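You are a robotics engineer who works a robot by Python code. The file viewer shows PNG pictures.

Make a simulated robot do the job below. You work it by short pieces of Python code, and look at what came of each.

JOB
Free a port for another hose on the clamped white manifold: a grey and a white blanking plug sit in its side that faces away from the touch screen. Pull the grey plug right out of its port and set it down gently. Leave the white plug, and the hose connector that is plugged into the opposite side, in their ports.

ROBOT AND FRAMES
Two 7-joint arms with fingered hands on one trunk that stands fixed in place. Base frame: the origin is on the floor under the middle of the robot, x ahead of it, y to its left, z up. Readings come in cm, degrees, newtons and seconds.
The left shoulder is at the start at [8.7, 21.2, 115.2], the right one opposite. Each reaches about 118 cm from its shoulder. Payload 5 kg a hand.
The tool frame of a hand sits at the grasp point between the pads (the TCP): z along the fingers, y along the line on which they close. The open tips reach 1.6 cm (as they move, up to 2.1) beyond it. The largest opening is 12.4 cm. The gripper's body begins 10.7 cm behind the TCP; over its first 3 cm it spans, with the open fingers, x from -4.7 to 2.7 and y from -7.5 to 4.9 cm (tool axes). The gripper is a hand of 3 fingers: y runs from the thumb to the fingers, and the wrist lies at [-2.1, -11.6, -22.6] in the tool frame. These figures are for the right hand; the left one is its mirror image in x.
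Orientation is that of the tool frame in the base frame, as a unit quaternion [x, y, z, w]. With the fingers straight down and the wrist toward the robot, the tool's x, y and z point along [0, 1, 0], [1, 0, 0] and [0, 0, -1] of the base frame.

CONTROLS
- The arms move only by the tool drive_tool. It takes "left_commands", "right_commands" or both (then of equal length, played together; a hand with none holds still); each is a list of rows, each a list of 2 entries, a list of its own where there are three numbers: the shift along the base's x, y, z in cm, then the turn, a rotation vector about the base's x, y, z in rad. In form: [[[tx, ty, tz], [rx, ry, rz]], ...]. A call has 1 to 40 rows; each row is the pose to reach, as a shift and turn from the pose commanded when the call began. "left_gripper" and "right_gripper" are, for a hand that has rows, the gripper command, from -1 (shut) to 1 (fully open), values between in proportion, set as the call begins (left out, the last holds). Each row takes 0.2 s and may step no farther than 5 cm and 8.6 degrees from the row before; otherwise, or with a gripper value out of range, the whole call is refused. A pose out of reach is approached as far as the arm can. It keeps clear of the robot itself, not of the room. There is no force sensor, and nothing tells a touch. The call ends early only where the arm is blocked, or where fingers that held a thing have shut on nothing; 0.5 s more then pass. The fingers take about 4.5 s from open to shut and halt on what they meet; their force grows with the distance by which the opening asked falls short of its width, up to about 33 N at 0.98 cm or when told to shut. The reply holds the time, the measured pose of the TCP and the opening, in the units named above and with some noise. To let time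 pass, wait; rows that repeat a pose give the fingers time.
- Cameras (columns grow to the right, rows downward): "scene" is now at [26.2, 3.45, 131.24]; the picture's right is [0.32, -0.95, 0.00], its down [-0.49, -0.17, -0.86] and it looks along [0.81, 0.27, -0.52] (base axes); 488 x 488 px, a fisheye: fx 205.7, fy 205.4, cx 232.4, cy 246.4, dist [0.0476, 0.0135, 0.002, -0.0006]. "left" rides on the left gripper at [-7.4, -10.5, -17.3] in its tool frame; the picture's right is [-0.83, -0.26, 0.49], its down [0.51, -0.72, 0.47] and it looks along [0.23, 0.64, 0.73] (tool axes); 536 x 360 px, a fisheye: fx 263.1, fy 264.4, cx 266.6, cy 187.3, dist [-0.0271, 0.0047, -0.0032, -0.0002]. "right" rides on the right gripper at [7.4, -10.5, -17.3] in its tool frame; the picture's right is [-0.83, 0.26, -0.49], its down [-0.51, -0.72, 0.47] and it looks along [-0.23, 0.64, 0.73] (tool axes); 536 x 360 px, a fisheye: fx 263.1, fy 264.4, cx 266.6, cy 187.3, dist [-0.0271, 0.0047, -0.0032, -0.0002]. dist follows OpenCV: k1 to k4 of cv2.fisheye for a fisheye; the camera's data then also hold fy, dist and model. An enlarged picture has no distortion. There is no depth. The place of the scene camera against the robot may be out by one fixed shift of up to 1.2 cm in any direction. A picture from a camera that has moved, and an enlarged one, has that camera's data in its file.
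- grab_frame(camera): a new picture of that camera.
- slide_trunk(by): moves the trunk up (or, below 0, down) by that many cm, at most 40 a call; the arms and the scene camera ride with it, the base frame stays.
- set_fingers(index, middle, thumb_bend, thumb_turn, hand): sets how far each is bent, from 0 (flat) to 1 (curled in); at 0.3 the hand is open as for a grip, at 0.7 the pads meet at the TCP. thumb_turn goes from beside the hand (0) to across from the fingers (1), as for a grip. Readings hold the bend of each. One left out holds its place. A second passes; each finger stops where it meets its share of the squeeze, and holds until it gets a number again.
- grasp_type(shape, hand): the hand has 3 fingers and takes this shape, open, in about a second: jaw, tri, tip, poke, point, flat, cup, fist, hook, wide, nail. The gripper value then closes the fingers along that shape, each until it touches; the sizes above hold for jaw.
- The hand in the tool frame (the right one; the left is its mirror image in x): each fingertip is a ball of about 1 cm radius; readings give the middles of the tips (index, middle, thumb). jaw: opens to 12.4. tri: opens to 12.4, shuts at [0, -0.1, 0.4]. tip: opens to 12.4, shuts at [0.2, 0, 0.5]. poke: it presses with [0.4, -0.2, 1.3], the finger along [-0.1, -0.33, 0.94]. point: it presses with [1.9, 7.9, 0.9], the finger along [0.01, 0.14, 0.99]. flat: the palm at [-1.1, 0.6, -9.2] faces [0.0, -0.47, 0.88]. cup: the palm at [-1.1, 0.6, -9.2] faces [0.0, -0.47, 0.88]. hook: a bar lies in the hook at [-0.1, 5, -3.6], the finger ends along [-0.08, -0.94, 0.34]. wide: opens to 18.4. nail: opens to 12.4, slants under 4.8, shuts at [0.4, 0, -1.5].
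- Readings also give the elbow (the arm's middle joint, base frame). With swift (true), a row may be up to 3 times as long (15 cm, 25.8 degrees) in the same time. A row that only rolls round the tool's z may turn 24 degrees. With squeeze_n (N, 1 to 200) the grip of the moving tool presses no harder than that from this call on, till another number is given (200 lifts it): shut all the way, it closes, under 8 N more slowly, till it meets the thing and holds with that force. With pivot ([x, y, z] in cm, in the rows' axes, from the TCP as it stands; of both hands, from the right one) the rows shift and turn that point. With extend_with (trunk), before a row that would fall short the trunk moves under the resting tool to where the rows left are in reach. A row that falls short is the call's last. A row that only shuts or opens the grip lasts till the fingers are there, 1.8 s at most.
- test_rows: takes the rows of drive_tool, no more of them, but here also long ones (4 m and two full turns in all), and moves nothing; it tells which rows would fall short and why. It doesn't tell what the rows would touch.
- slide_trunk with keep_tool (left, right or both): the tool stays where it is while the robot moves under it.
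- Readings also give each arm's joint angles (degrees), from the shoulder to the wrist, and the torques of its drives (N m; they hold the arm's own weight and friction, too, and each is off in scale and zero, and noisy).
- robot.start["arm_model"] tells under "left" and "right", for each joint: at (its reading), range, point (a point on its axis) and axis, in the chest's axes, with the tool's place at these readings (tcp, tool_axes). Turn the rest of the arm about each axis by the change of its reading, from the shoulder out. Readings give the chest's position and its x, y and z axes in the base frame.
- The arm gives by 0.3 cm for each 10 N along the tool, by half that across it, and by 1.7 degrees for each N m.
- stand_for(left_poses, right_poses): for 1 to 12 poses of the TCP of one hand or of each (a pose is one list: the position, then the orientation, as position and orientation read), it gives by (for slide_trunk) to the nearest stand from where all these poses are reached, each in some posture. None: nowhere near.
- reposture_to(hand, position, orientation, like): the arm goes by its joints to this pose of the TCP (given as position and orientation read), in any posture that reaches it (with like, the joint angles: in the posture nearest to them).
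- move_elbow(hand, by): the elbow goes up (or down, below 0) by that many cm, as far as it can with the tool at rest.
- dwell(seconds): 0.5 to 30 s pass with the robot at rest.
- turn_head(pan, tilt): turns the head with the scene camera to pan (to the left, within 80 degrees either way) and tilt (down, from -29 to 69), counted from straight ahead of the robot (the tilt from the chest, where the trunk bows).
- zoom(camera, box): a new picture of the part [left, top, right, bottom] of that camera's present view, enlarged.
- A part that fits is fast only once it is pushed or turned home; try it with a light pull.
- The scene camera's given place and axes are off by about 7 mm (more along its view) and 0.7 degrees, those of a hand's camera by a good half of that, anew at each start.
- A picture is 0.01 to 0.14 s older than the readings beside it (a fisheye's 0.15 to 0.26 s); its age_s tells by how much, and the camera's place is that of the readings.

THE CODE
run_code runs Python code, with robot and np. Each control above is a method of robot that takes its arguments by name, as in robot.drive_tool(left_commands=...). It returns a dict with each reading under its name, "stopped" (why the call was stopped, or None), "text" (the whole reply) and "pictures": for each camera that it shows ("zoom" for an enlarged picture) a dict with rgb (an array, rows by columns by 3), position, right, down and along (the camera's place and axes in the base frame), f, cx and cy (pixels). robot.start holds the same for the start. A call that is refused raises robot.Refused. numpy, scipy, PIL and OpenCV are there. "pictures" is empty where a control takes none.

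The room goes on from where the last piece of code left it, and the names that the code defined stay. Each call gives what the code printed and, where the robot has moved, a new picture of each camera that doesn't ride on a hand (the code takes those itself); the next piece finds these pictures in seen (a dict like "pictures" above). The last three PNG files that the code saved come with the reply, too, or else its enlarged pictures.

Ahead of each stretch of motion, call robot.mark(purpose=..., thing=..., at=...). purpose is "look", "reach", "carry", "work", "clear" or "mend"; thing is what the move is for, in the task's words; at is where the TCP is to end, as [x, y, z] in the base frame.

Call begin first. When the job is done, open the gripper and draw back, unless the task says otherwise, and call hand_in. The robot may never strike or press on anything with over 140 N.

Request:
begin()

```text
The code runs in /workdir/runs/start0.
t: 0.0
left_position: [61.57, 22.6, 116.27]
left_orientation: [0.707, 0.707, 0.001, -0.001]
left_width: 12.39
left_shape: jaw
left_bend: [0.3, 0.3, 0.3, 0.97]
left_fingertips: [[-0.91, 7.15, 0.48], [1.59, 7.14, 0.48], [0.0, -7.2, 0.19]]
left_joint angles: [107.7, 50.3, -35.1, 126.8, 69.8, -115.2, 56.5]
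left_joint torques: [26.56, 2.51, 15.55, 0.23, -0.96, 1.42, -0.15]
left_elbow: [40.46, 56.48, 109.63]
right_position: [56.88, -41.65, 116.01]
right_orientation: [0.706, 0.708, 0.0, 0.0]
right_width: 12.35
right_shape: jaw
right_bend: [0.3, 0.3, 0.3, 0.97]
right_fingertips: [[0.93, 7.16, 0.36], [-1.56, 7.2, 0.49], [-0.06, -7.2, 0.11]]
right_joint angles: [40.7, 100.2, 19.4, 125.1, 91.6, -76.6, 39.2]
right_joint torques: [14.88, 27.94, 14.74, -8.11, -0.75, 0.91, -0.17]
right_elbow: [10.8, -68.14, 125.33]
trunk travel left (down, up): [-34.5, 21.8]
chest position: [7.03, 0.0, 116.35]
chest axes: [[0.8405, 0.0, -0.5419], [0.0, 1.0, 0.0], [0.5419, 0.0, 0.8405]]
head pan, tilt: [18.7, 31.1]
at 0 s; pictures: scene
```

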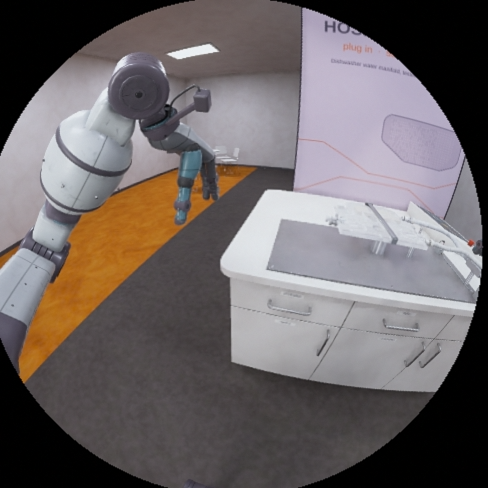

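```python
from PIL import Image
import json
print(robot.start.keys())
print(robot.start["arm_model"])
def sv(p,name):
    Image.fromarray(np.asarray(p['rgb']).astype(np.uint8)).save(name)
r=robot.zoom(camera="scene",box=[300,160,488,348]); z=r['pictures']['zoom']; sv(z,'a.png'); print({k:v for k,v in z.items() if k!='rgb'}, z['rgb'].shape)
r=robot.grab_frame(camera="right"); sv(r['pictures']['right'],'b.png');print({k:v for k,v in r['pictures']['right'].items() if k!='rgb'})
r=robot.grab_frame(camera="left"); sv(r['pictures']['left'],'c.png')
```

```text
dict_keys(['stopped', 'text', 't', 'left_position', 'left_orientation', 'left_width', 'left_shape', 'left_bend', 'left_fingertips', 'left_joint angles', 'left_joint torques', 'left_elbow', 'right_position', 'right_orientation', 'right_width', 'right_shape', 'right_bend', 'right_fingertips', 'right_joint angles', 'right_joint torques', 'right_elbow', 'trunk travel left (down, up)', 'chest position', 'chest axes', 'head pan, tilt', 'pictures', 'arm_model'])
{'left': {'at': [107.66, 50.27, -35.12, 126.84, 69.76, -115.17, 56.51], 'range': [[-66.0, 170.0], [-23.0, 147.0], [-147.0, 147.0], [2.0, 144.0], [-164.0, 164.0], [-115.0, 115.0], [-172.0, 172.0]], 'point': [[2.0, 12.79, 0.0], [2.0, 21.17, 0.0], [10.74, 32.21, 2.78], [31.76, 56.64, 12.56], [30.69, 47.38, 23.77], [23.89, 24.7, 42.23], [29.05, 24.71, 40.34]], 'axis': [[0.0, -1.0, 0.0], [-0.3033, 0.0, 0.9529], [-0.6091, -0.769, -0.1939], [0.7739, -0.5228, -0.3574], [0.2264, 0.7554, -0.6149], [-0.2872, -0.5514, -0.7832], [-0.9386, -0.0009, 0.3449]], 'slides': [False, False, False, False, False, False, False], 'tcp': [45.84, 22.59, 29.56], 'tool_axes': [[-0.0007, 1.0, 0.0008], [0.8403, 0.0002, 0.5421], [0.5421, 0.0011, -0.8403]]}, 'right': {'at': [40.67, 100.22, 19.39, 125.1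, 91.56, -76.62, 39.16], 'range': [[-66.0, 170.0], [-23.0, 147.0], [-147.0, 147.0], [2.0, 144.0], [-164.0, 164.0], [-115.0, 115.0], [-172.0, 172.0]], 'point': [[2.0, -12.8, 0.0], [2.0, -21.17, 0.0], [0.34, -35.3, 1.93], [-1.73, -68.04, 9.54], [5.72, -62.13, 20.59], [20.06, -43.69, 39.46], [25.22, -43.7, 37.56]], 'axis': [[0.0, -1.0, 0.0], [-0.7585, 0.0, -0.6517], [-0.1157, -0.9841, 0.1346], [-0.8568, 0.1674, 0.4877], [0.4776, 0.6141, 0.6283], [0.2176, -0.7756, 0.5926], [0.9386, -0.0002, -0.345]], 'slides': [False, False, False, False, False, False, False], 'tcp': [42.01, -41.56, 26.78], 'tool_axes': [[0.0003, 1.0, 0.0002], [0.8404, -0.0003, 0.542], [0.542, 0.0, -0.8404]]}}
{'position': array([ 26.2 ,   3.45, 131.24]), 'right': array([ 0.321 , -0.9471,  0.    ]), 'down': array([-0.4889, -0.1657, -0.8565]), 'along': array([ 0.8112,  0.2749, -0.5162]), 'f': 113.8, 'cx': 243.8, 'cy': 243.8, 'age_s': 0.188} (488, 488, 3)
{'position': array([ 46.41, -34.26, 133.26]), 'right': array([ 0.261 , -0.8297,  0.4935]), 'down': array([-0.7209, -0.5075, -0.4719]), 'along': array([ 0.6419, -0.2326, -0.7306]), 'f': 263.1, 'cx': 266.6, 'cy': 187.3, 'fy': 264.4, 'dist': array([-0.0271,  0.0047, -0.0032, -0.0002]), 'model': 'fisheye', 'age_s': 0.24}
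at 0 s; pictures: a.png, b.png, c.png
```

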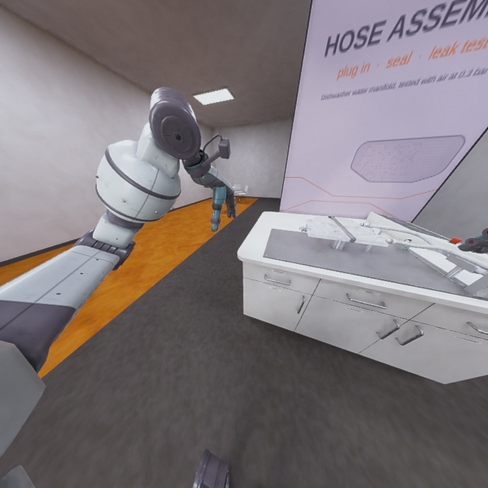

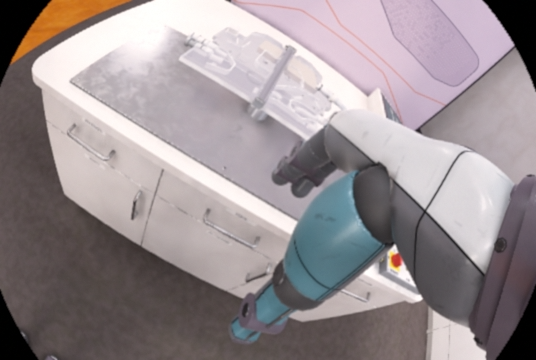

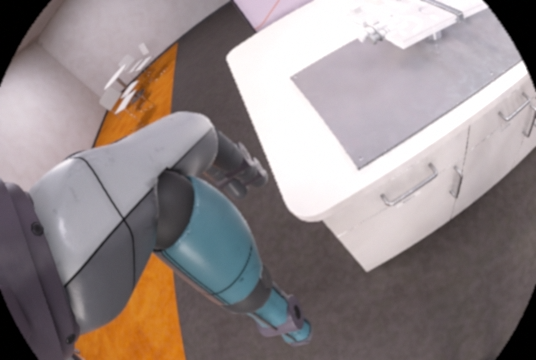

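```python
robot.mark(purpose="look",thing="white manifold",at=[61.57,22.6,116.27])
r=robot.turn_head(pan=-22,tilt=31)
print(r['text'])
r=robot.grab_frame(camera="scene"); S0=r['pictures']['scene']; print({k:v for k,v in S0.items() if k!='rgb'})
r=robot.zoom(camera="scene",box=[140,130,340,330]); z=r['pictures']['zoom']; sv(z,'a.png'); print({k:v for k,v in z.items() if k!='rgb'}, z['rgb'].shape)
```

```text
t: 1.5
left_position: [61.57, 22.6, 116.28]
left_orientation: [0.707, 0.707, 0.001, -0.001]
left_width: 12.39
left_shape: jaw
left_bend: [0.3, 0.3, 0.3, 0.97]
left_fingertips: [[-0.91, 7.15, 0.48], [1.59, 7.14, 0.48], [0.0, -7.2, 0.19]]
left_joint angles: [107.7, 50.3, -35.1, 126.8, 69.8, -115.2, 56.5]
left_joint torques: [27.42, 1.91, 15.71, 0.02, -0.83, 1.36, -0.38]
left_elbow: [40.46, 56.48, 109.63]
right_position: [56.87, -41.65, 116.01]
right_orientation: [0.706, 0.708, 0.0, 0.0]
right_width: 12.35
right_shape: jaw
right_bend: [0.3, 0.3, 0.3, 0.97]
right_fingertips: [[0.93, 7.16, 0.36], [-1.56, 7.2, 0.49], [-0.06, -7.2, 0.11]]
right_joint angles: [40.7, 100.2, 19.4, 125.1, 91.6, -76.6, 39.2]
right_joint torques: [14.19, 26.26, 14.25, -7.57, -0.78, 0.87, 0.04]
right_elbow: [10.8, -68.14, 125.33]
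trunk travel left (down, up): [-34.5, 21.8]
chest position: [7.03, 0.0, 116.35]
chest axes: [[0.8405, 0.0, -0.5418], [0.0, 1.0, 0.0], [0.5418, 0.0, 0.8405]]
head pan, tilt: [-21.9, 31.1]
{'position': array([ 25.99,  -4.  , 131.25]), 'right': array([-0.3737, -0.9275,  0.    ]), 'down': array([-0.4787,  0.1929, -0.8566]), 'along': array([ 0.7945, -0.3201, -0.5161]), 'f': 205.7, 'cx': 232.4, 'cy': 246.4, 'fy': 205.4, 'dist': array([ 0.0476,  0.0135,  0.002 , -0.0006]), 'model': 'fisheye', 'age_s': 0.184}
{'position': array([ 25.99,  -4.  , 131.25]), 'right': array([-0.3737, -0.9275,  0.    ]), 'down': array([-0.4787,  0.1929, -0.8566]), 'along': array([ 0.7945, -0.3201, -0.5161]), 'f': 421.9, 'cx': 222.3, 'cy': 289.6, 'age_s': 0.184} (488, 488, 3)
at 1 s; pictures: scene, a.png
```

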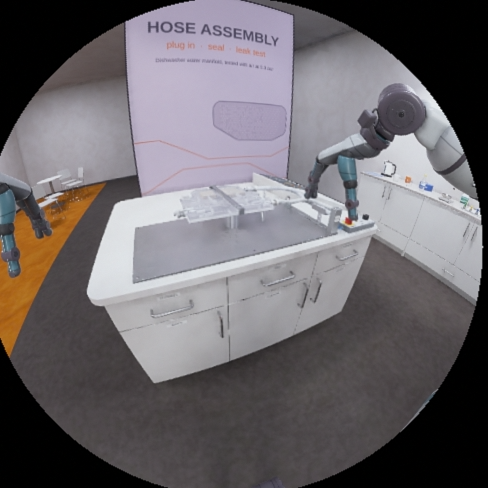

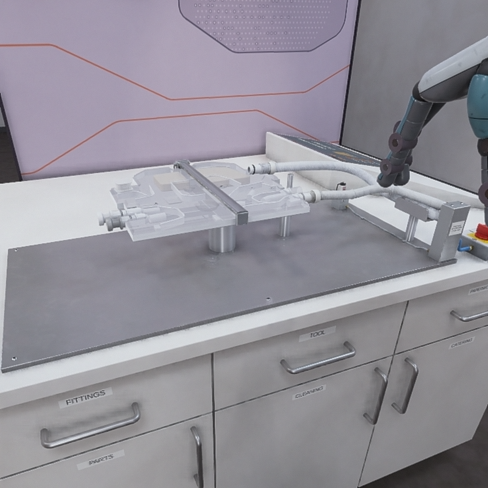

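```python
def info(z): print({k:(np.round(v,4).tolist() if hasattr(v,'shape') else v) for k,v in z.items() if k!='rgb'}, z['rgb'].shape)
def zoom(cam,box,name,scale=2):
    z=robot.zoom(camera=cam,box=box)['pictures']['zoom']; info(z)
    im=Image.fromarray(np.asarray(z['rgb']).astype(np.uint8)); im=im.resize((im.width*scale,im.height*scale),Image.BICUBIC); im.save(name); return z
Zs=zoom("scene",[160,190,210,240],'a.png')
Zl=zoom("left",[335,0,425,70],'b.png')
Zr=zoom("right",[165,10,255,80],'c.png')
```

```text
{'position': [25.99, -4.0, 131.25], 'right': [-0.3737, -0.9275, 0.0], 'down': [-0.4787, 0.1929, -0.8566], 'along': [0.7945, -0.3201, -0.5161], 'f': 1820.5, 'cx': 683.0, 'cy': 537.7, 'age_s': 0.184} (488, 488, 3)
{'position': [51.06, 15.36, 133.86], 'right': [-0.2609, -0.8299, -0.4931], 'down': [-0.7216, 0.507, -0.4714], 'along': [0.6412, 0.2329, -0.7311], 'f': 863.3, 'cx': -248.8, 'cy': 941.3, 'age_s': 0.217} (536, 536, 3)
{'position': [46.41, -34.26, 133.26], 'right': [0.261, -0.8297, 0.4935], 'down': [-0.7209, -0.5075, -0.472], 'along': [0.642, -0.2325, -0.7306], 'f': 1183.5, 'cx': 591.4, 'cy': 1036.8, 'age_s': 0.236} (536, 536, 3)
at 1 s; pictures: a.png, b.png, c.png
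```

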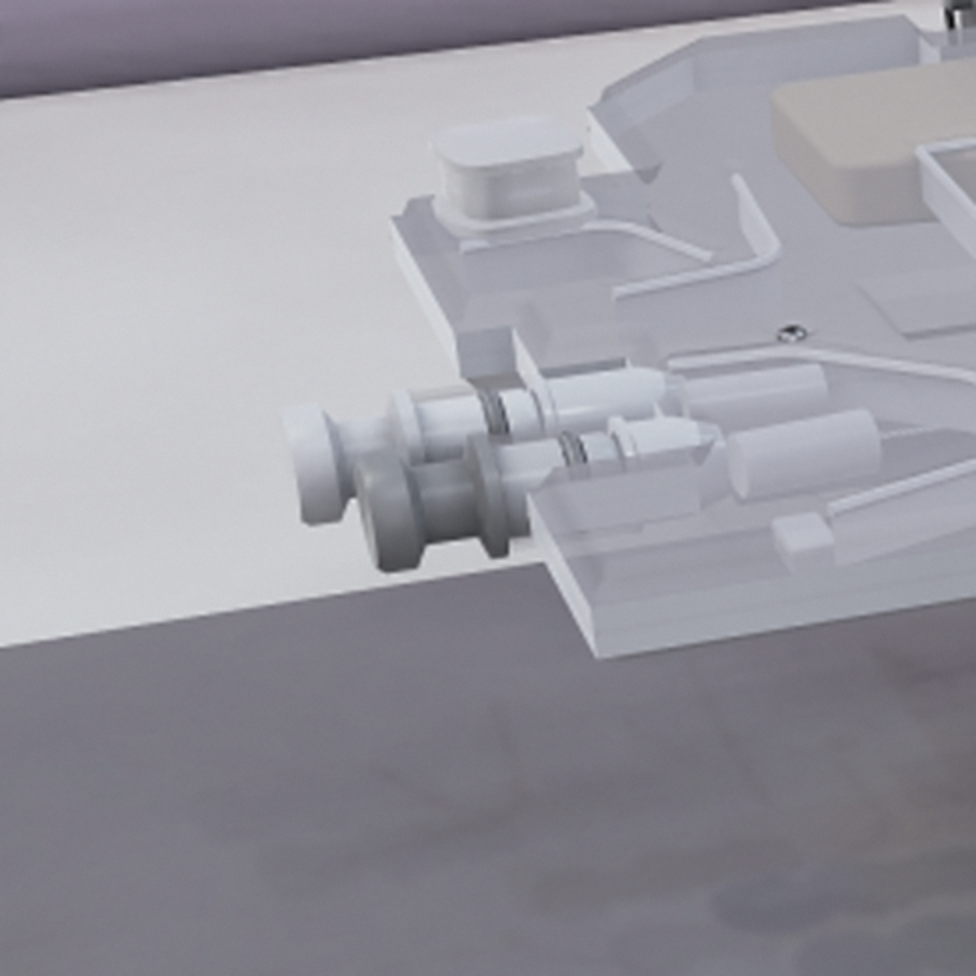

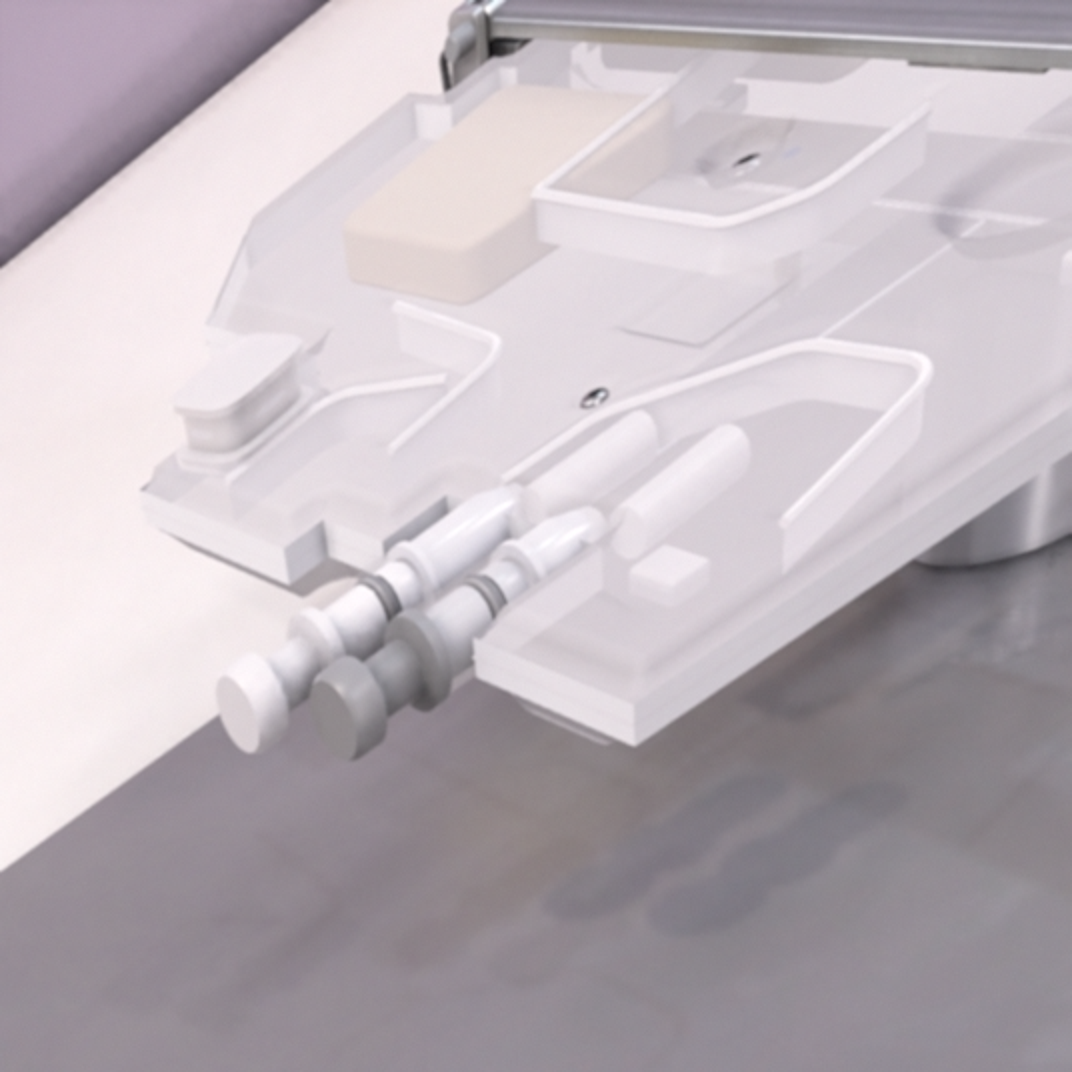

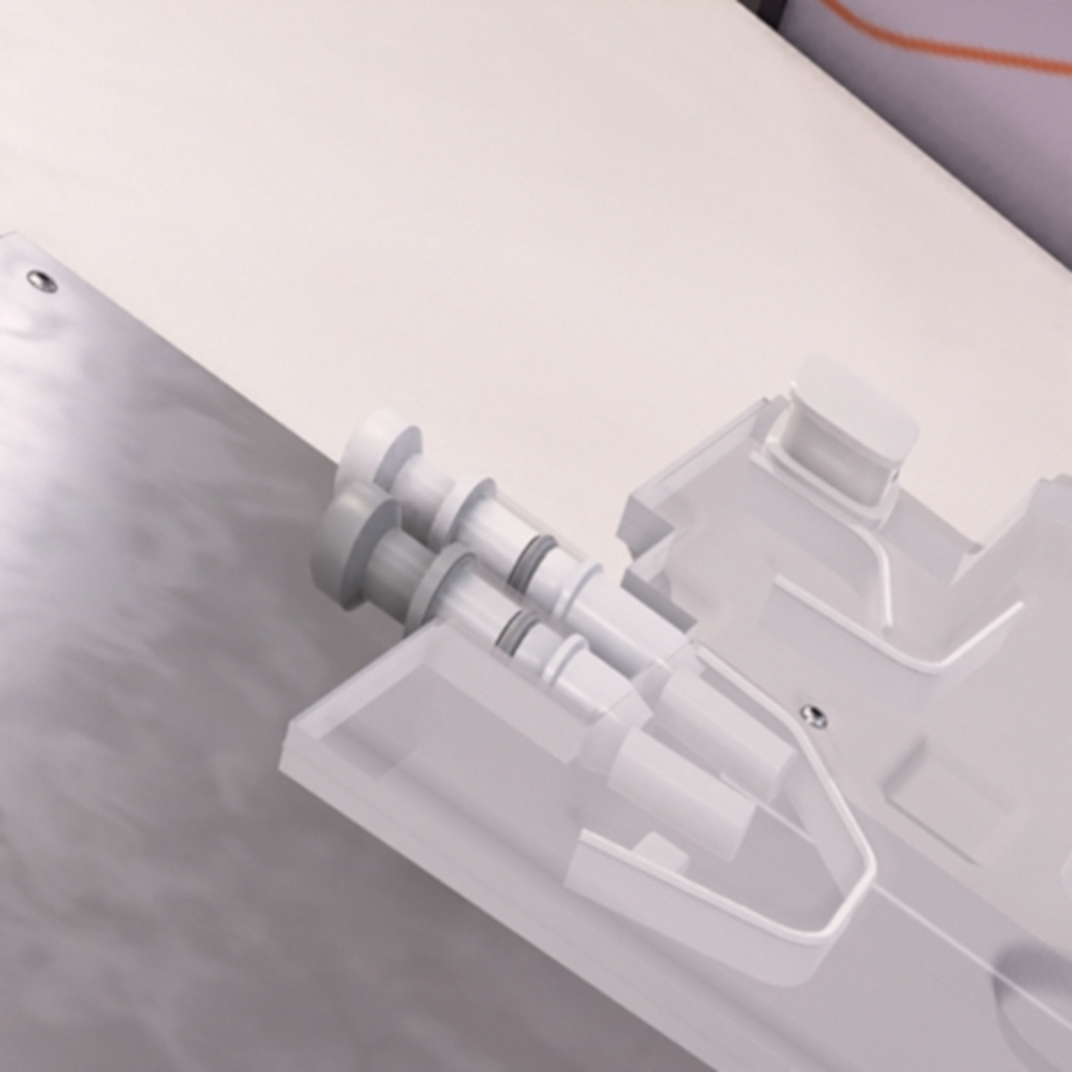

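```python
import cv2
from scipy.spatial.transform import Rotation as Rot
np.set_printoptions(precision=3,suppress=True)
def ray(z,u,v,scale=2):
    u=(u+0.5)/scale-0.5; v=(v+0.5)/scale-0.5
    if 'dist' in z:
        K=np.array([[z['f'],0,z['cx']],[0,z['fy'],z['cy']],[0,0,1.]])
        p=cv2.fisheye.undistortPoints(np.array([[[u,v]]],float),K,np.array(z['dist'],float))[0,0]
    else: p=[(u-z['cx'])/z['f'],(v-z['cy'])/z['f']]
    d=p[0]*np.array(z['right'])+p[1]*np.array(z['down'])+np.array(z['along'])
    return np.array(z['position'],float),d/np.linalg.norm(d)
def tri(*rays):
    A=np.zeros((3,3));b=np.zeros(3)
    for o,d in rays:
        M=np.eye(3)-np.outer(d,d);A+=M;b+=M@o
    p=np.linalg.solve(A,b)
    return p,[round(float(np.linalg.norm(np.cross(p-o,d))),2) for o,d in rays]
def proj(z,P,scale=2):
    P=np.atleast_2d(P)-np.array(z['position'])
    c=np.stack([P@np.array(z['right']),P@np.array(z['down']),P@np.array(z['along'])],1)
    if 'dist' in z:
        K=np.array([[z['f'],0,z['cx']],[0,z['fy'],z['cy']],[0,0,1.]])
        uv=cv2.fisheye.distortPoints((c[:,:2]/c[:,2:])[None].copy(),K,np.array(z['dist'],float))[0]
    else: uv=c[:,:2]/c[:,2:]*z['f']+[z['cx'],z['cy']]
    return (uv+0.5)*scale-0.5
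print('screw',tri(ray(Zs,791,333),ray(Zl,594,398),ray(Zr,813,716)), tri(ray(Zl,594,398),ray(Zr,813,716)))
print('corner',tri(ray(Zs,598,658),ray(Zl,636,745),ray(Zr,279,768)),tri(ray(Zl,636,745),ray(Zr,279,768)))
print('grey end',tri(ray(Zs,374,516),ray(Zl,334,712)))
print('white end',tri(ray(Zs,297,465),ray(Zl,238,708)))
Zs2=zoom("scene",[168,200,198,230],'a.png')
Zl2=zoom("left",[352,18,392,52],'b.png')
Zr2=zoom("right",[178,25,218,60],'c.png')
```

```text
screw (array([108.249, -22.59 , 100.987]), [0.71, 0.32, 0.45]) (array([108.48 , -22.737, 100.459]), [0.04, 0.04])
corner (array([ 95.552, -15.074,  99.236]), [0.65, 0.33, 0.39]) (array([ 95.714, -15.144,  98.721]), [0.01, 0.01])
grey end (array([103.977, -11.636, 100.037]), [0.33, 0.33])
white end (array([107.251, -10.408, 100.138]), [0.41, 0.41])
{'position': [25.99, -4.0, 131.25], 'right': [-0.3737, -0.9275, 0.0], 'down': [-0.4787, 0.1929, -0.8566], 'along': [0.7945, -0.3201, -0.5161], 'f': 1820.5, 'cx': 695.2, 'cy': 531.9, 'age_s': 0.184} (488, 488, 3)
{'position': [51.06, 15.36, 133.86], 'right': [-0.2609, -0.8299, -0.4931], 'down': [-0.7216, 0.507, -0.4714], 'along': [0.6412, 0.2329, -0.7311], 'f': 1999.5, 'cx': -737.3, 'cy': 1705.3, 'age_s': 0.217} (536, 536, 3)
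{'position': [46.41, -34.26, 133.26], 'right': [0.261, -0.8297, 0.4935], 'down': [-0.7209, -0.5075, -0.472], 'along': [0.642, -0.2325, -0.7306], 'f': 1999.5, 'cx': 885.0, 'cy': 1553.2, 'age_s': 0.236} (536, 536, 3)
at 1 s; pictures: a.png, b.png, c.png
```

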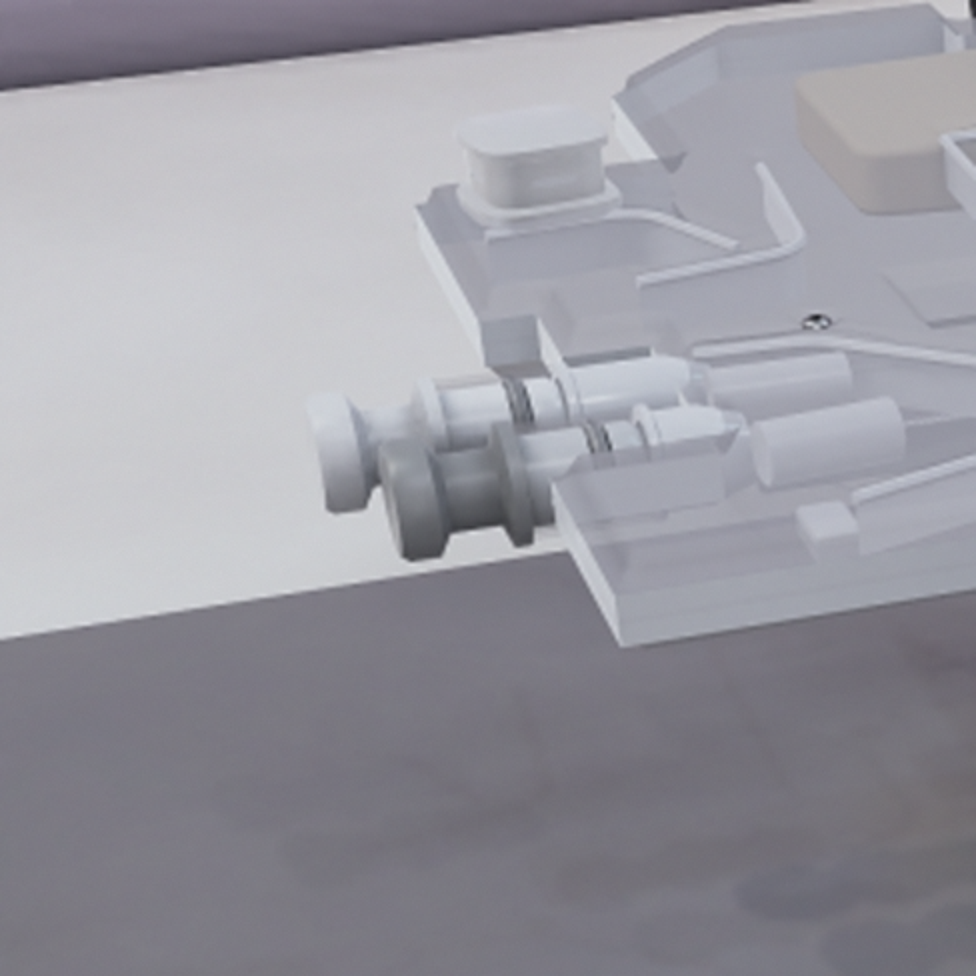

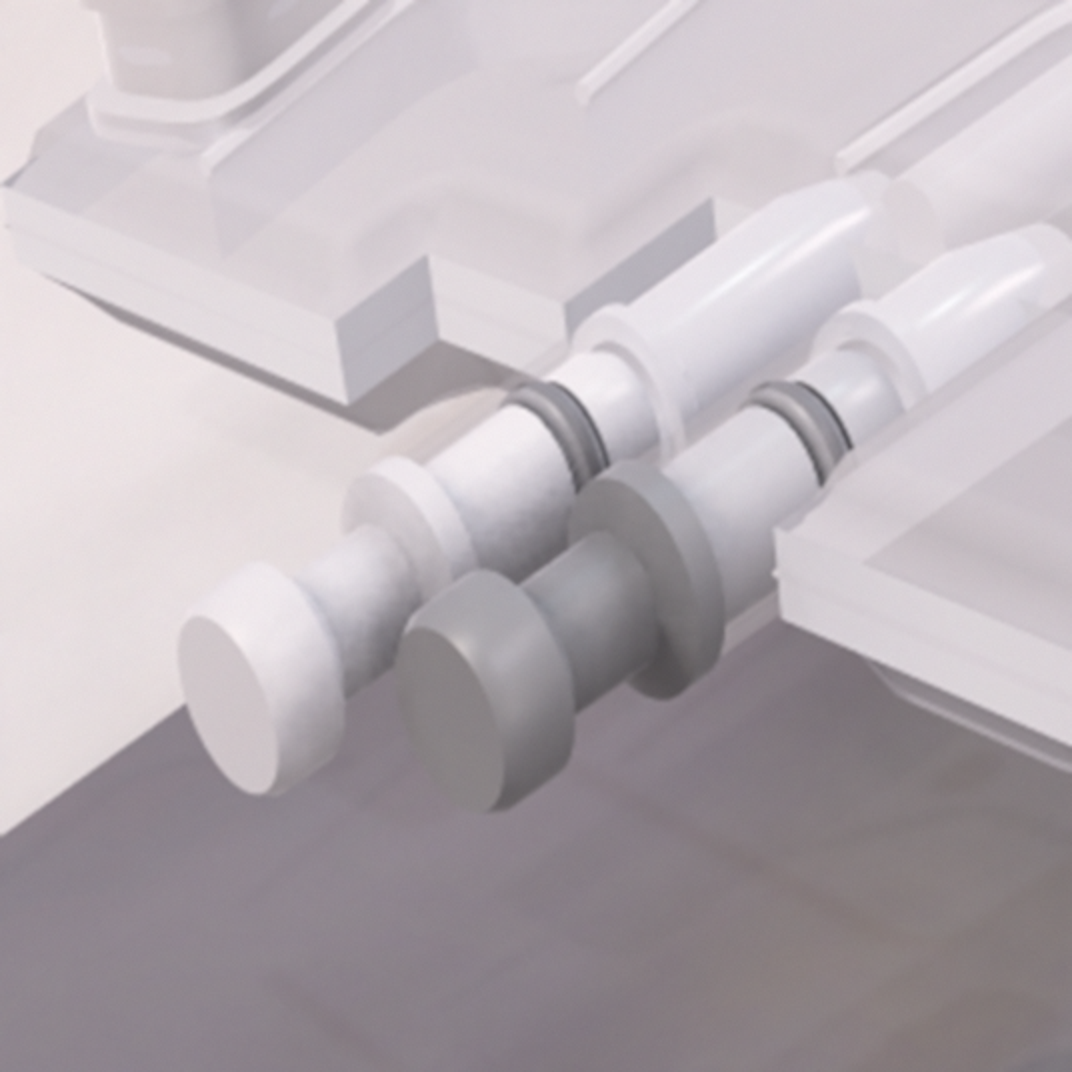

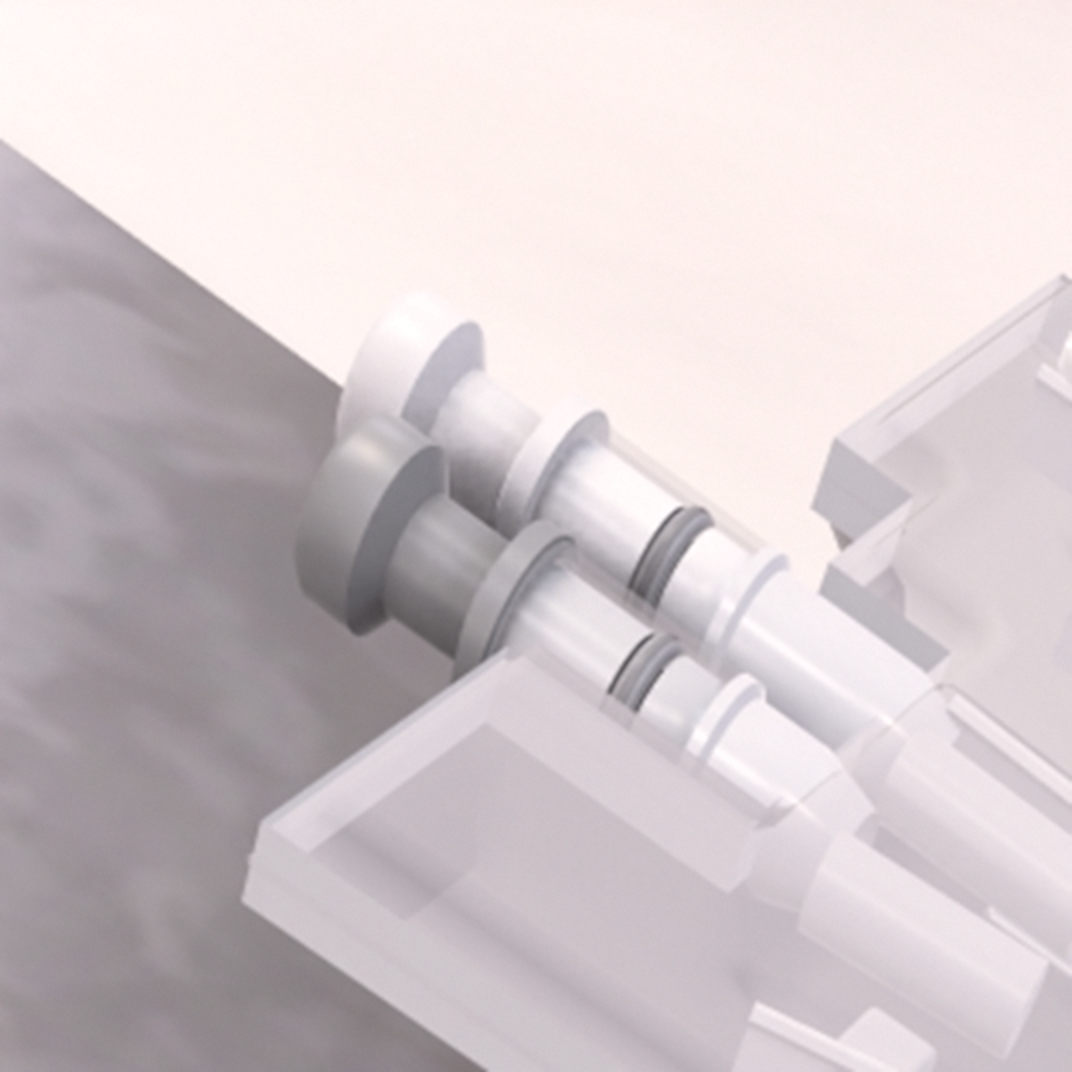

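```python
Zs3=zoom("scene",[100,160,260,320],'a.png')
Zl3=zoom("left",[280,10,460,190],'b.png')
Zr3=zoom("right",[60,10,300,200],'c.png')
```

```text
{'position': [25.99, -4.0, 131.25], 'right': [-0.3737, -0.9275, 0.0], 'down': [-0.4787, 0.1929, -0.8566], 'along': [0.7945, -0.3201, -0.5161], 'f': 525.3, 'cx': 409.6, 'cy': 265.2, 'age_s': 0.184} (488, 488, 3)
{'position': [51.06, 15.36, 133.86], 'right': [-0.2609, -0.8299, -0.4931], 'down': [-0.7216, 0.507, -0.4714], 'along': [0.6412, 0.2329, -0.7311], 'f': 462.4, 'cx': -23.8, 'cy': 520.1, 'age_s': 0.217} (536, 536, 3)
{'position': [46.41, -34.26, 133.26], 'right': [0.261, -0.8297, 0.4935], 'down': [-0.7209, -0.5075, -0.472], 'along': [0.642, -0.2325, -0.7306], 'f': 351.8, 'cx': 481.8, 'cy': 462.5, 'age_s': 0.236} (536, 536, 3)
at 1 s; pictures: a.png, b.png, c.png
```

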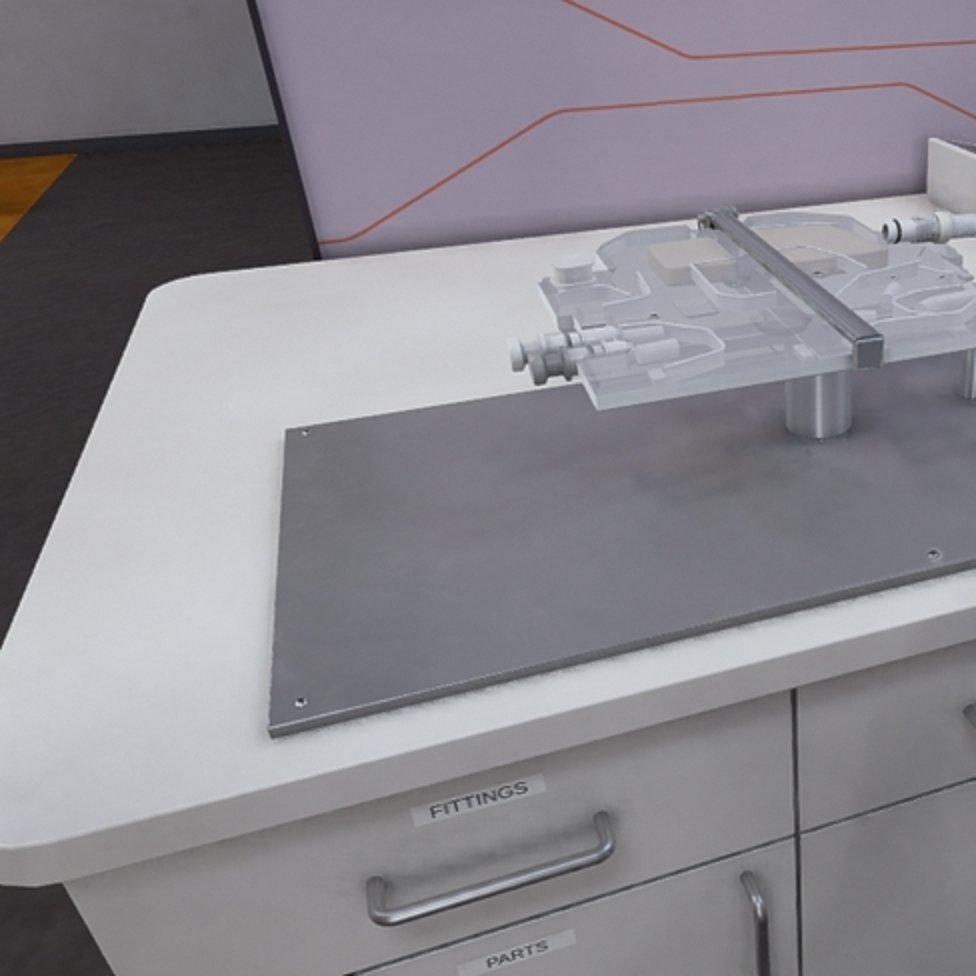

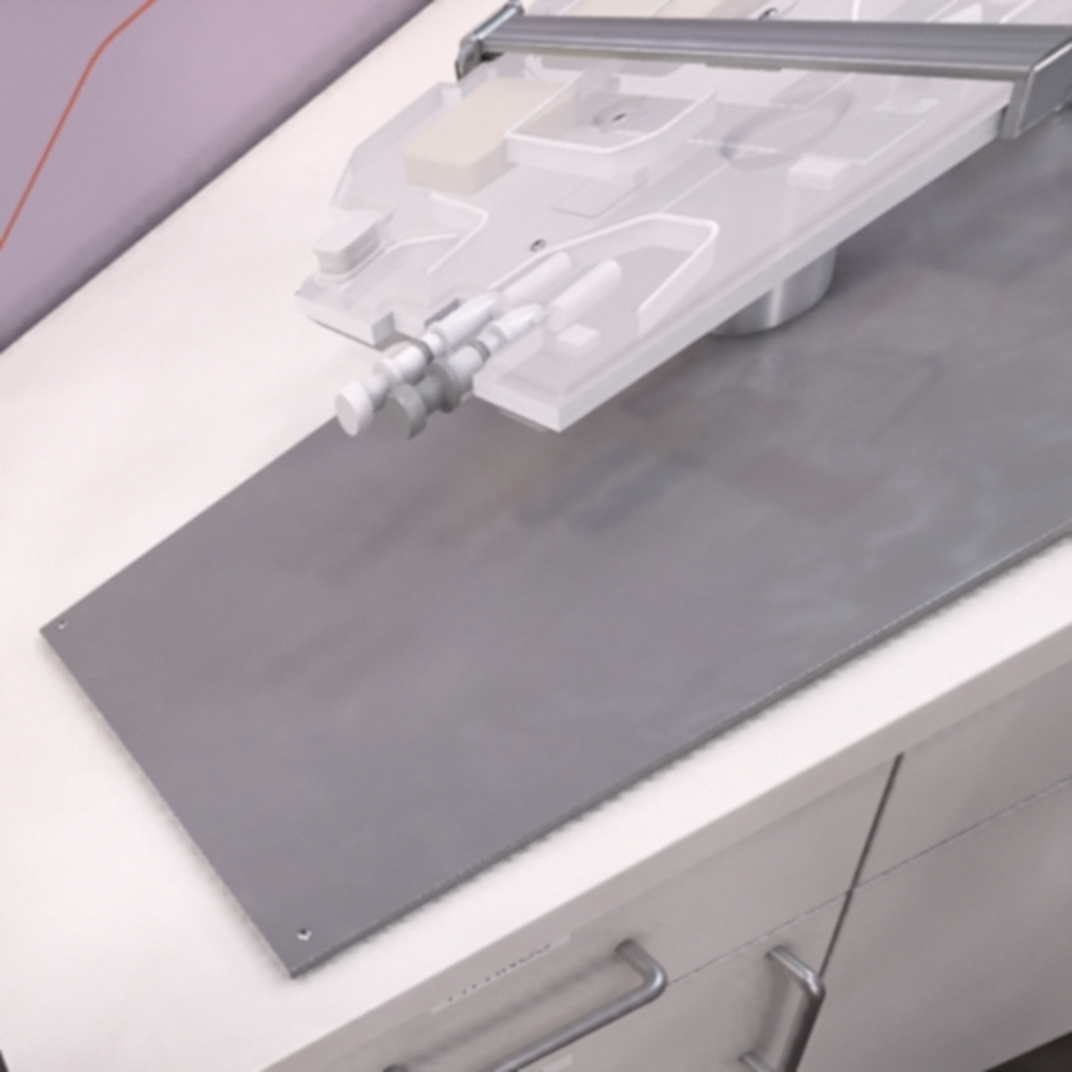

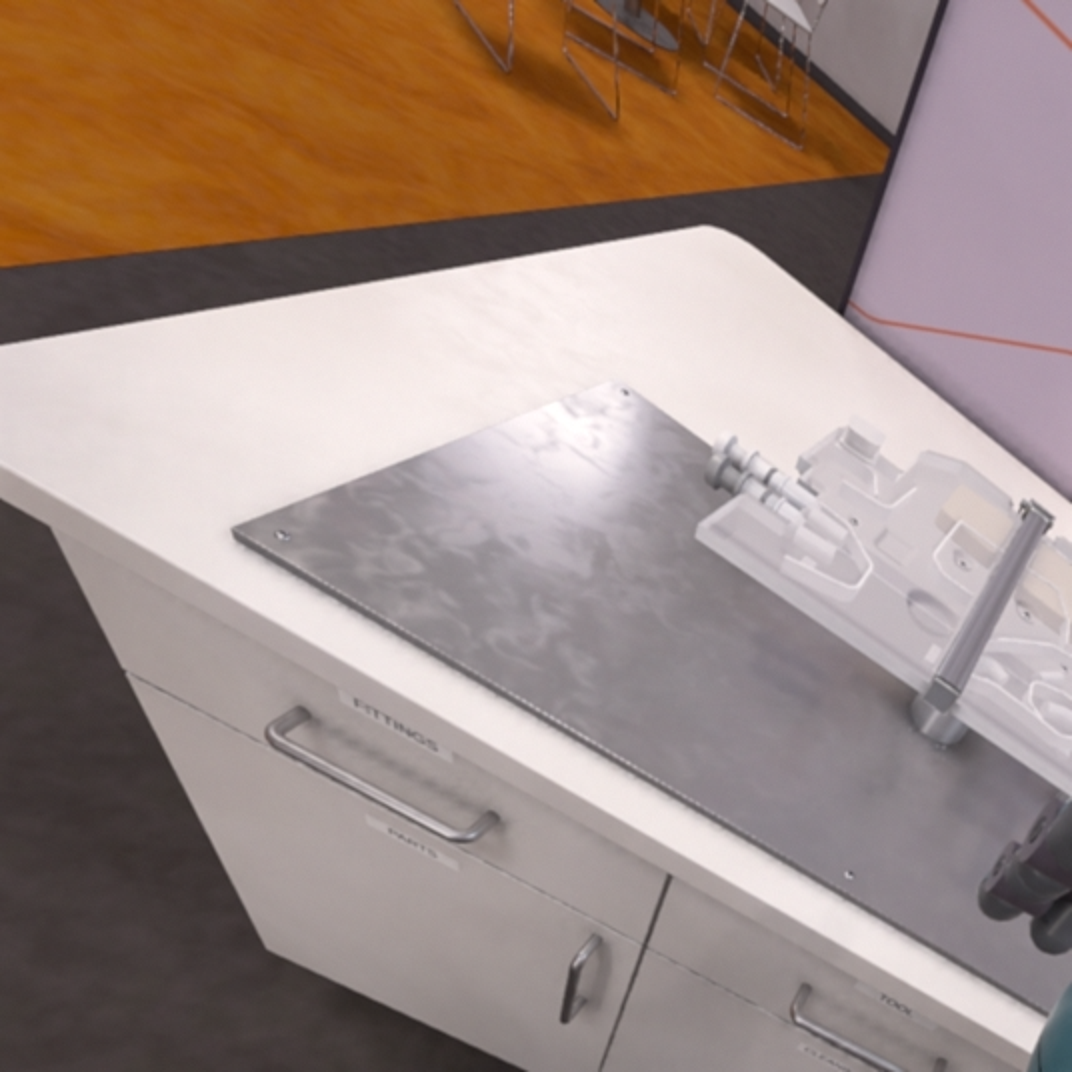

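```python
def t3(n,s,l,r):
    a=tri(ray(Zl3,*l),ray(Zr3,*r)); print(n,a, tri(ray(Zs3,*s),ray(Zl3,*l),ray(Zr3,*r))); return a[0]
s1=t3('screw near',(301,702),(304,935),(282,536))
s2=t3('screw far',(305,432),(63,624),(625,392))
c1=t3('manif corner',(600,410),(560,431),(696,537))
c2=t3('clamp corner top',(857,341),(1030,70),(932,679))
print(tri(ray(Zs3,934,553),ray(Zr3,849,874)))
def onz(r,z): o,d=r; return o+d*(z-o[2])/d[2]
s3=onz(ray(Zr3,849,874),s1[2]);print(s3)
for a,b in[(s1,s2),(s3,s1)]: print(np.degrees(np.arctan2((b-a)[1],(b-a)[0])))
# manifold edge direction
for z,p,q in[(Zs3,(600,410),(855,368)),(Zl3,(560,431),(1003,137)),(Zr3,(696,537),(1070,795))]:
    a=onz(ray(z,*p),98.7);b=onz(ray(z,*q),98.7);print(a,b,np.degrees(np.arctan2((a-b)[1],(a-b)[0])))
for n,l,r in [('notch top',(336,320),(836,438)),('notch bottom',(348,403),(812,505)),('notch2 top',(429,256),(912,493)),('near notch top',(778,530),(508,650)),('inner',(713,198),(948,653))]:
    print(n,tri(ray(Zl2,*l),ray(Zr2,*r)))
```

```text
screw near (array([85.19 ,  7.704, 86.625]), [0.0, 0.0]) (array([84.986,  7.405, 87.451]), [0.75, 0.51, 0.42])
screw far (array([127.146,   7.685,  86.884]), [0.0, 0.0]) (array([126.663,   7.528,  87.592]), [0.73, 0.41, 0.41])
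manif corner (array([ 95.748, -15.169,  98.723]), [0.02, 0.02]) (array([ 95.574, -15.144,  99.237]), [0.64, 0.37, 0.34])
clamp corner top (array([ 94.685, -35.19 , 101.332]), [0.18, 0.18]) (array([ 94.483, -34.92 , 101.926]), [0.76, 0.23, 0.62])
(array([ 84.602, -37.399,  88.557]), [0.6, 0.6])
[ 85.558 -37.84   86.625]
-0.02603798996430524
90.46306264300756
[ 98.316 -15.565  98.7  ] [ 98.7   -36.371  98.7  ] 91.05783395880576
[ 95.749 -15.175  98.7  ] [ 95.524 -35.658  98.7  ] 89.36972979586434
[ 95.811 -15.149  98.7  ] [ 95.93  -50.256  98.7  ] 90.19452536216934
notch top (array([113.217, -15.39 ,  99.901]), [0.03, 0.03])
notch bottom (array([113.208, -15.369,  98.763]), [0.02, 0.02])
notch2 top (array([113.134, -16.755,  99.931]), [0.0, 0.0])
near notch top (array([102.615, -15.131,  99.832]), [0.01, 0.01])
inner (array([109.849, -18.905,  99.909]), [0.03, 0.03])
at 1 s; pictures: none, as the robot has not moved
```

```python
from scipy.optimize import least_squares
from PIL import ImageDraw
def circ(x,y,z,r,n=200):
    t=np.linspace(0,2*np.pi,n); return np.stack([x+r*np.cos(t),np.full(n,y),z+r*np.sin(t)],1)
def cres(z,pts,x,y,zz,r):
    out=[]
    for p in pts:
        o,d=ray(z,*p); q=o+d*(y-o[1])/d[1]
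        c=proj(z,circ(x,y,zz,r,720)); 
        out.append(np.min(np.linalg.norm(c-p,axis=1))*np.sign(np.hypot(q[0]-x,q[2]-zz)-r))
    return out
# grey: end face (left), head back (left+right), flange front (left), flange back(right, left)
def f(v):
    x,z,y0,r0,y1,r1,y2,r2,y3=v
    return cres(Zl2,[(425,626),(397,668),(415,745),(450,793),(490,811),(505,765),(488,695),(458,647)],x,y0,z,r0)+\
     cres(Zl2,[(490,571),(530,602),(562,655),(576,715),(565,765)],x,y1,z,r1)+cres(Zr2,[(435,446),(448,470),(400,470),(365,530),(347,595),(358,634),(385,615)],x,y1,z,r1)+\
     cres(Zl2,[(572,520),(600,477),(640,490),(680,548),(702,630),(690,683),(660,698),(632,680)],x,y2,z,r2)+\
     cres(Zl2,[(640,461),(690,505),(718,570),(724,630)],x,y3,z,r2)+cres(Zr2,[(565,536),(530,560),(495,615),(480,660)],x,y3,z,r2)
s=least_squares(f,[104.3,99.3,-11.7,1.2,-12.6,1.3,-14.4,1.4,-14.8],diff_step=1e-4); print(s.x,np.abs(s.fun).max(),np.std(s.fun)); G=s.x
def f2(v):
    x,z,y0,r0,y1,r1,y2,r2,y3=v
    return cres(Zl2,[(203,615),(178,655),(192,720),(225,773),(260,794),(277,755),(263,690),(235,637)],x,y0,z,r0)+\
     cres(Zl2,[(265,561),(305,595),(333,650),(345,710),(337,752)],x,y1,z,r1)+cres(Zr2,[(472,321),(485,345),(440,345),(415,385),(403,415)],x,y1,z,r1)+\
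     cres(Zl2,[(343,515),(370,473),(405,490),(440,545)],x,y2,z,r2)+\
     cres(Zl2,[(400,456),(445,495),(472,550)],x,y3,z,r2)+cres(Zr2,[(598,410),(610,430),(565,437),(535,490),(524,520)],x,y3,z,r2)
s=least_squares(f2,[107.6,99.3,-10.4,1.2,-11.4,1.3,-13.4,1.4,-13.8],diff_step=1e-4); print(s.x,np.abs(s.fun).max(),np.std(s.fun)); W=s.x
def overlay(z,name,curves,scale=2,pts=()):
    im=Image.fromarray(np.asarray(z['rgb']).astype(np.uint8)); im=im.resize((im.width*scale,im.height*scale),Image.BICUBIC); d=ImageDraw.Draw(im)
    for c in curves: d.line([tuple(p) for p in proj(z,c,scale)],fill=(255,0,0),width=1)
    for p in pts:
        u,v=proj(z,p,scale)[0]; d.ellipse([u-3,v-3,u+3,v+3],outline=(0,255,0))
    im.save(name)
def plugc(v,rn=0.85):
    x,z,y0,r0,y1,r1,y2,r2,y3=v
    return [circ(x,y0,z,r0),circ(x,y1,z,r1),circ(x,y1,z,rn),circ(x,y2,z,rn),circ(x,y2,z,r2),circ(x,y3,z,r2),circ(x,y3-2,z,.95),circ(x,y3-3.2,z,.8)]
overlay(Zl2,'a.png',plugc(G)+plugc(W));overlay(Zr2,'b.png',plugc(G)+plugc(W))
```

```text
[104.495  99.104 -11.738   1.226 -12.629   1.35  -14.331   1.417 -14.64 ] 2.8789402347074753 1.30289118789034
[107.993  99.097 -10.534   1.243 -11.448   1.371 -13.129   1.406 -13.469] 3.075483103566676 1.0530225065330567
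at 1 s; pictures: a.png, b.png
```

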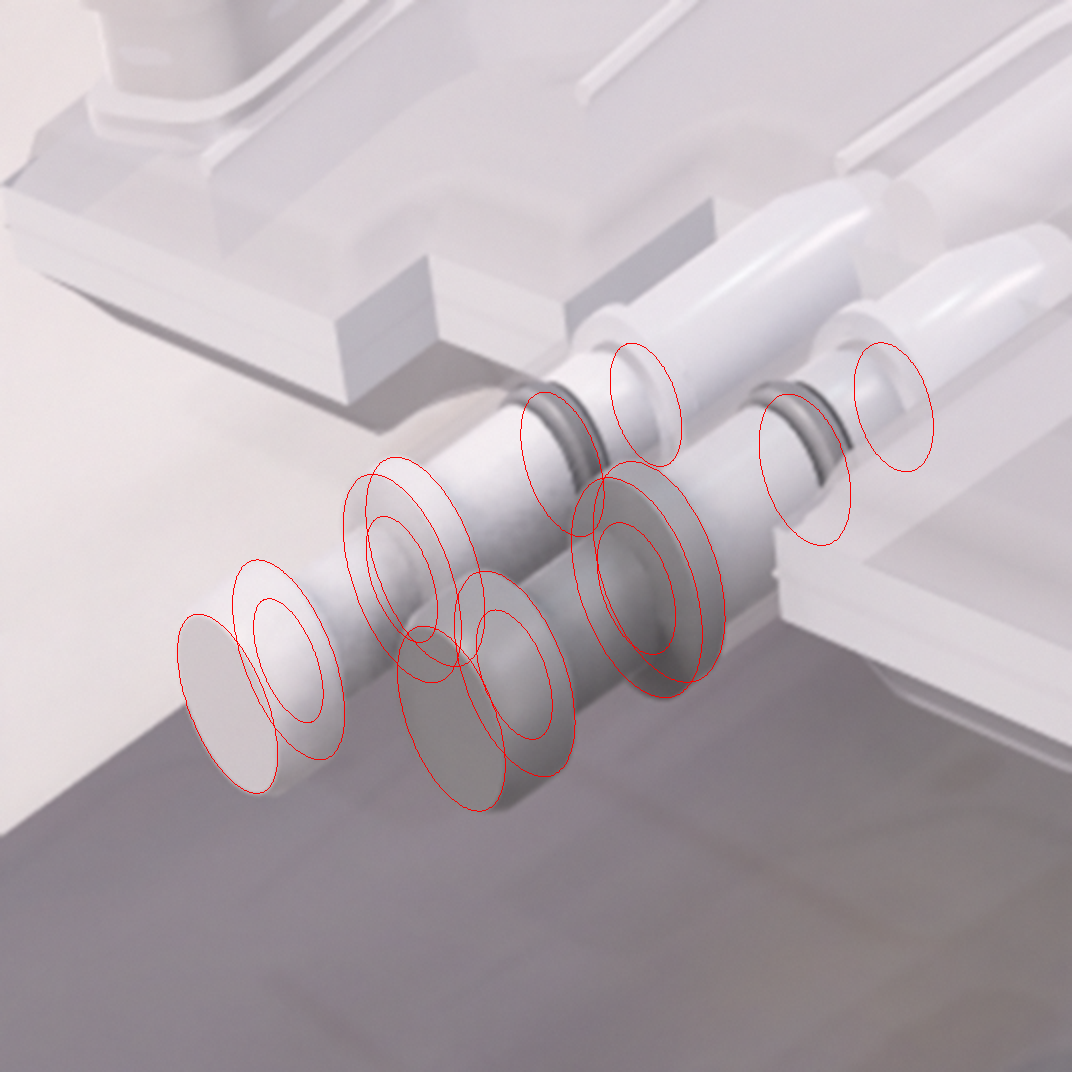

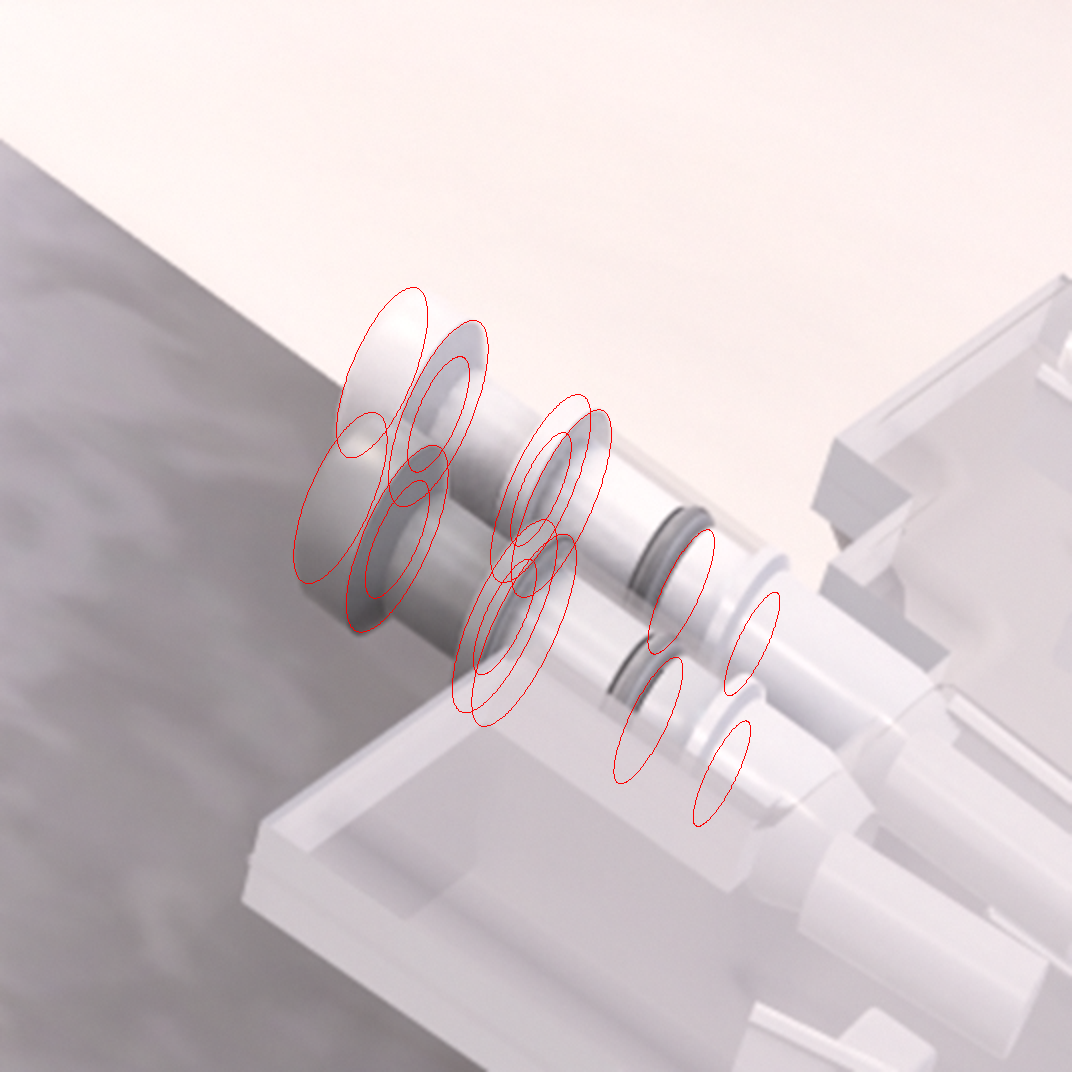

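```python
Zh=zoom("scene",[295,115,405,225],'a.png')
Zl4=zoom("left",[170,110,400,355],'b.png')
Zo=zoom("scene",[225,160,325,240],'c.png')
```

```text
{'position': [25.99, -4.0, 131.25], 'right': [-0.3737, -0.9275, 0.0], 'down': [-0.4787, 0.1929, -0.8566], 'along': [0.7945, -0.3201, -0.5161], 'f': 537.1, 'cx': -168.6, 'cy': 522.9, 'age_s': 0.184} (488, 488, 3)
{'position': [51.06, 15.36, 133.86], 'right': [-0.2609, -0.8299, -0.4931], 'down': [-0.7216, 0.507, -0.4714], 'along': [0.6412, 0.2329, -0.7311], 'f': 453.2, 'cx': 218.6, 'cy': 151.6, 'age_s': 0.217} (536, 536, 3)
{'position': [25.99, -4.0, 131.25], 'right': [-0.3737, -0.9275, 0.0], 'down': [-0.4787, 0.1929, -0.8566], 'along': [0.7945, -0.3201, -0.5161], 'f': 899.5, 'cx': 33.9, 'cy': 470.0, 'age_s': 0.184} (488, 488, 3)
at 1 s; pictures: a.png, b.png, c.png
```

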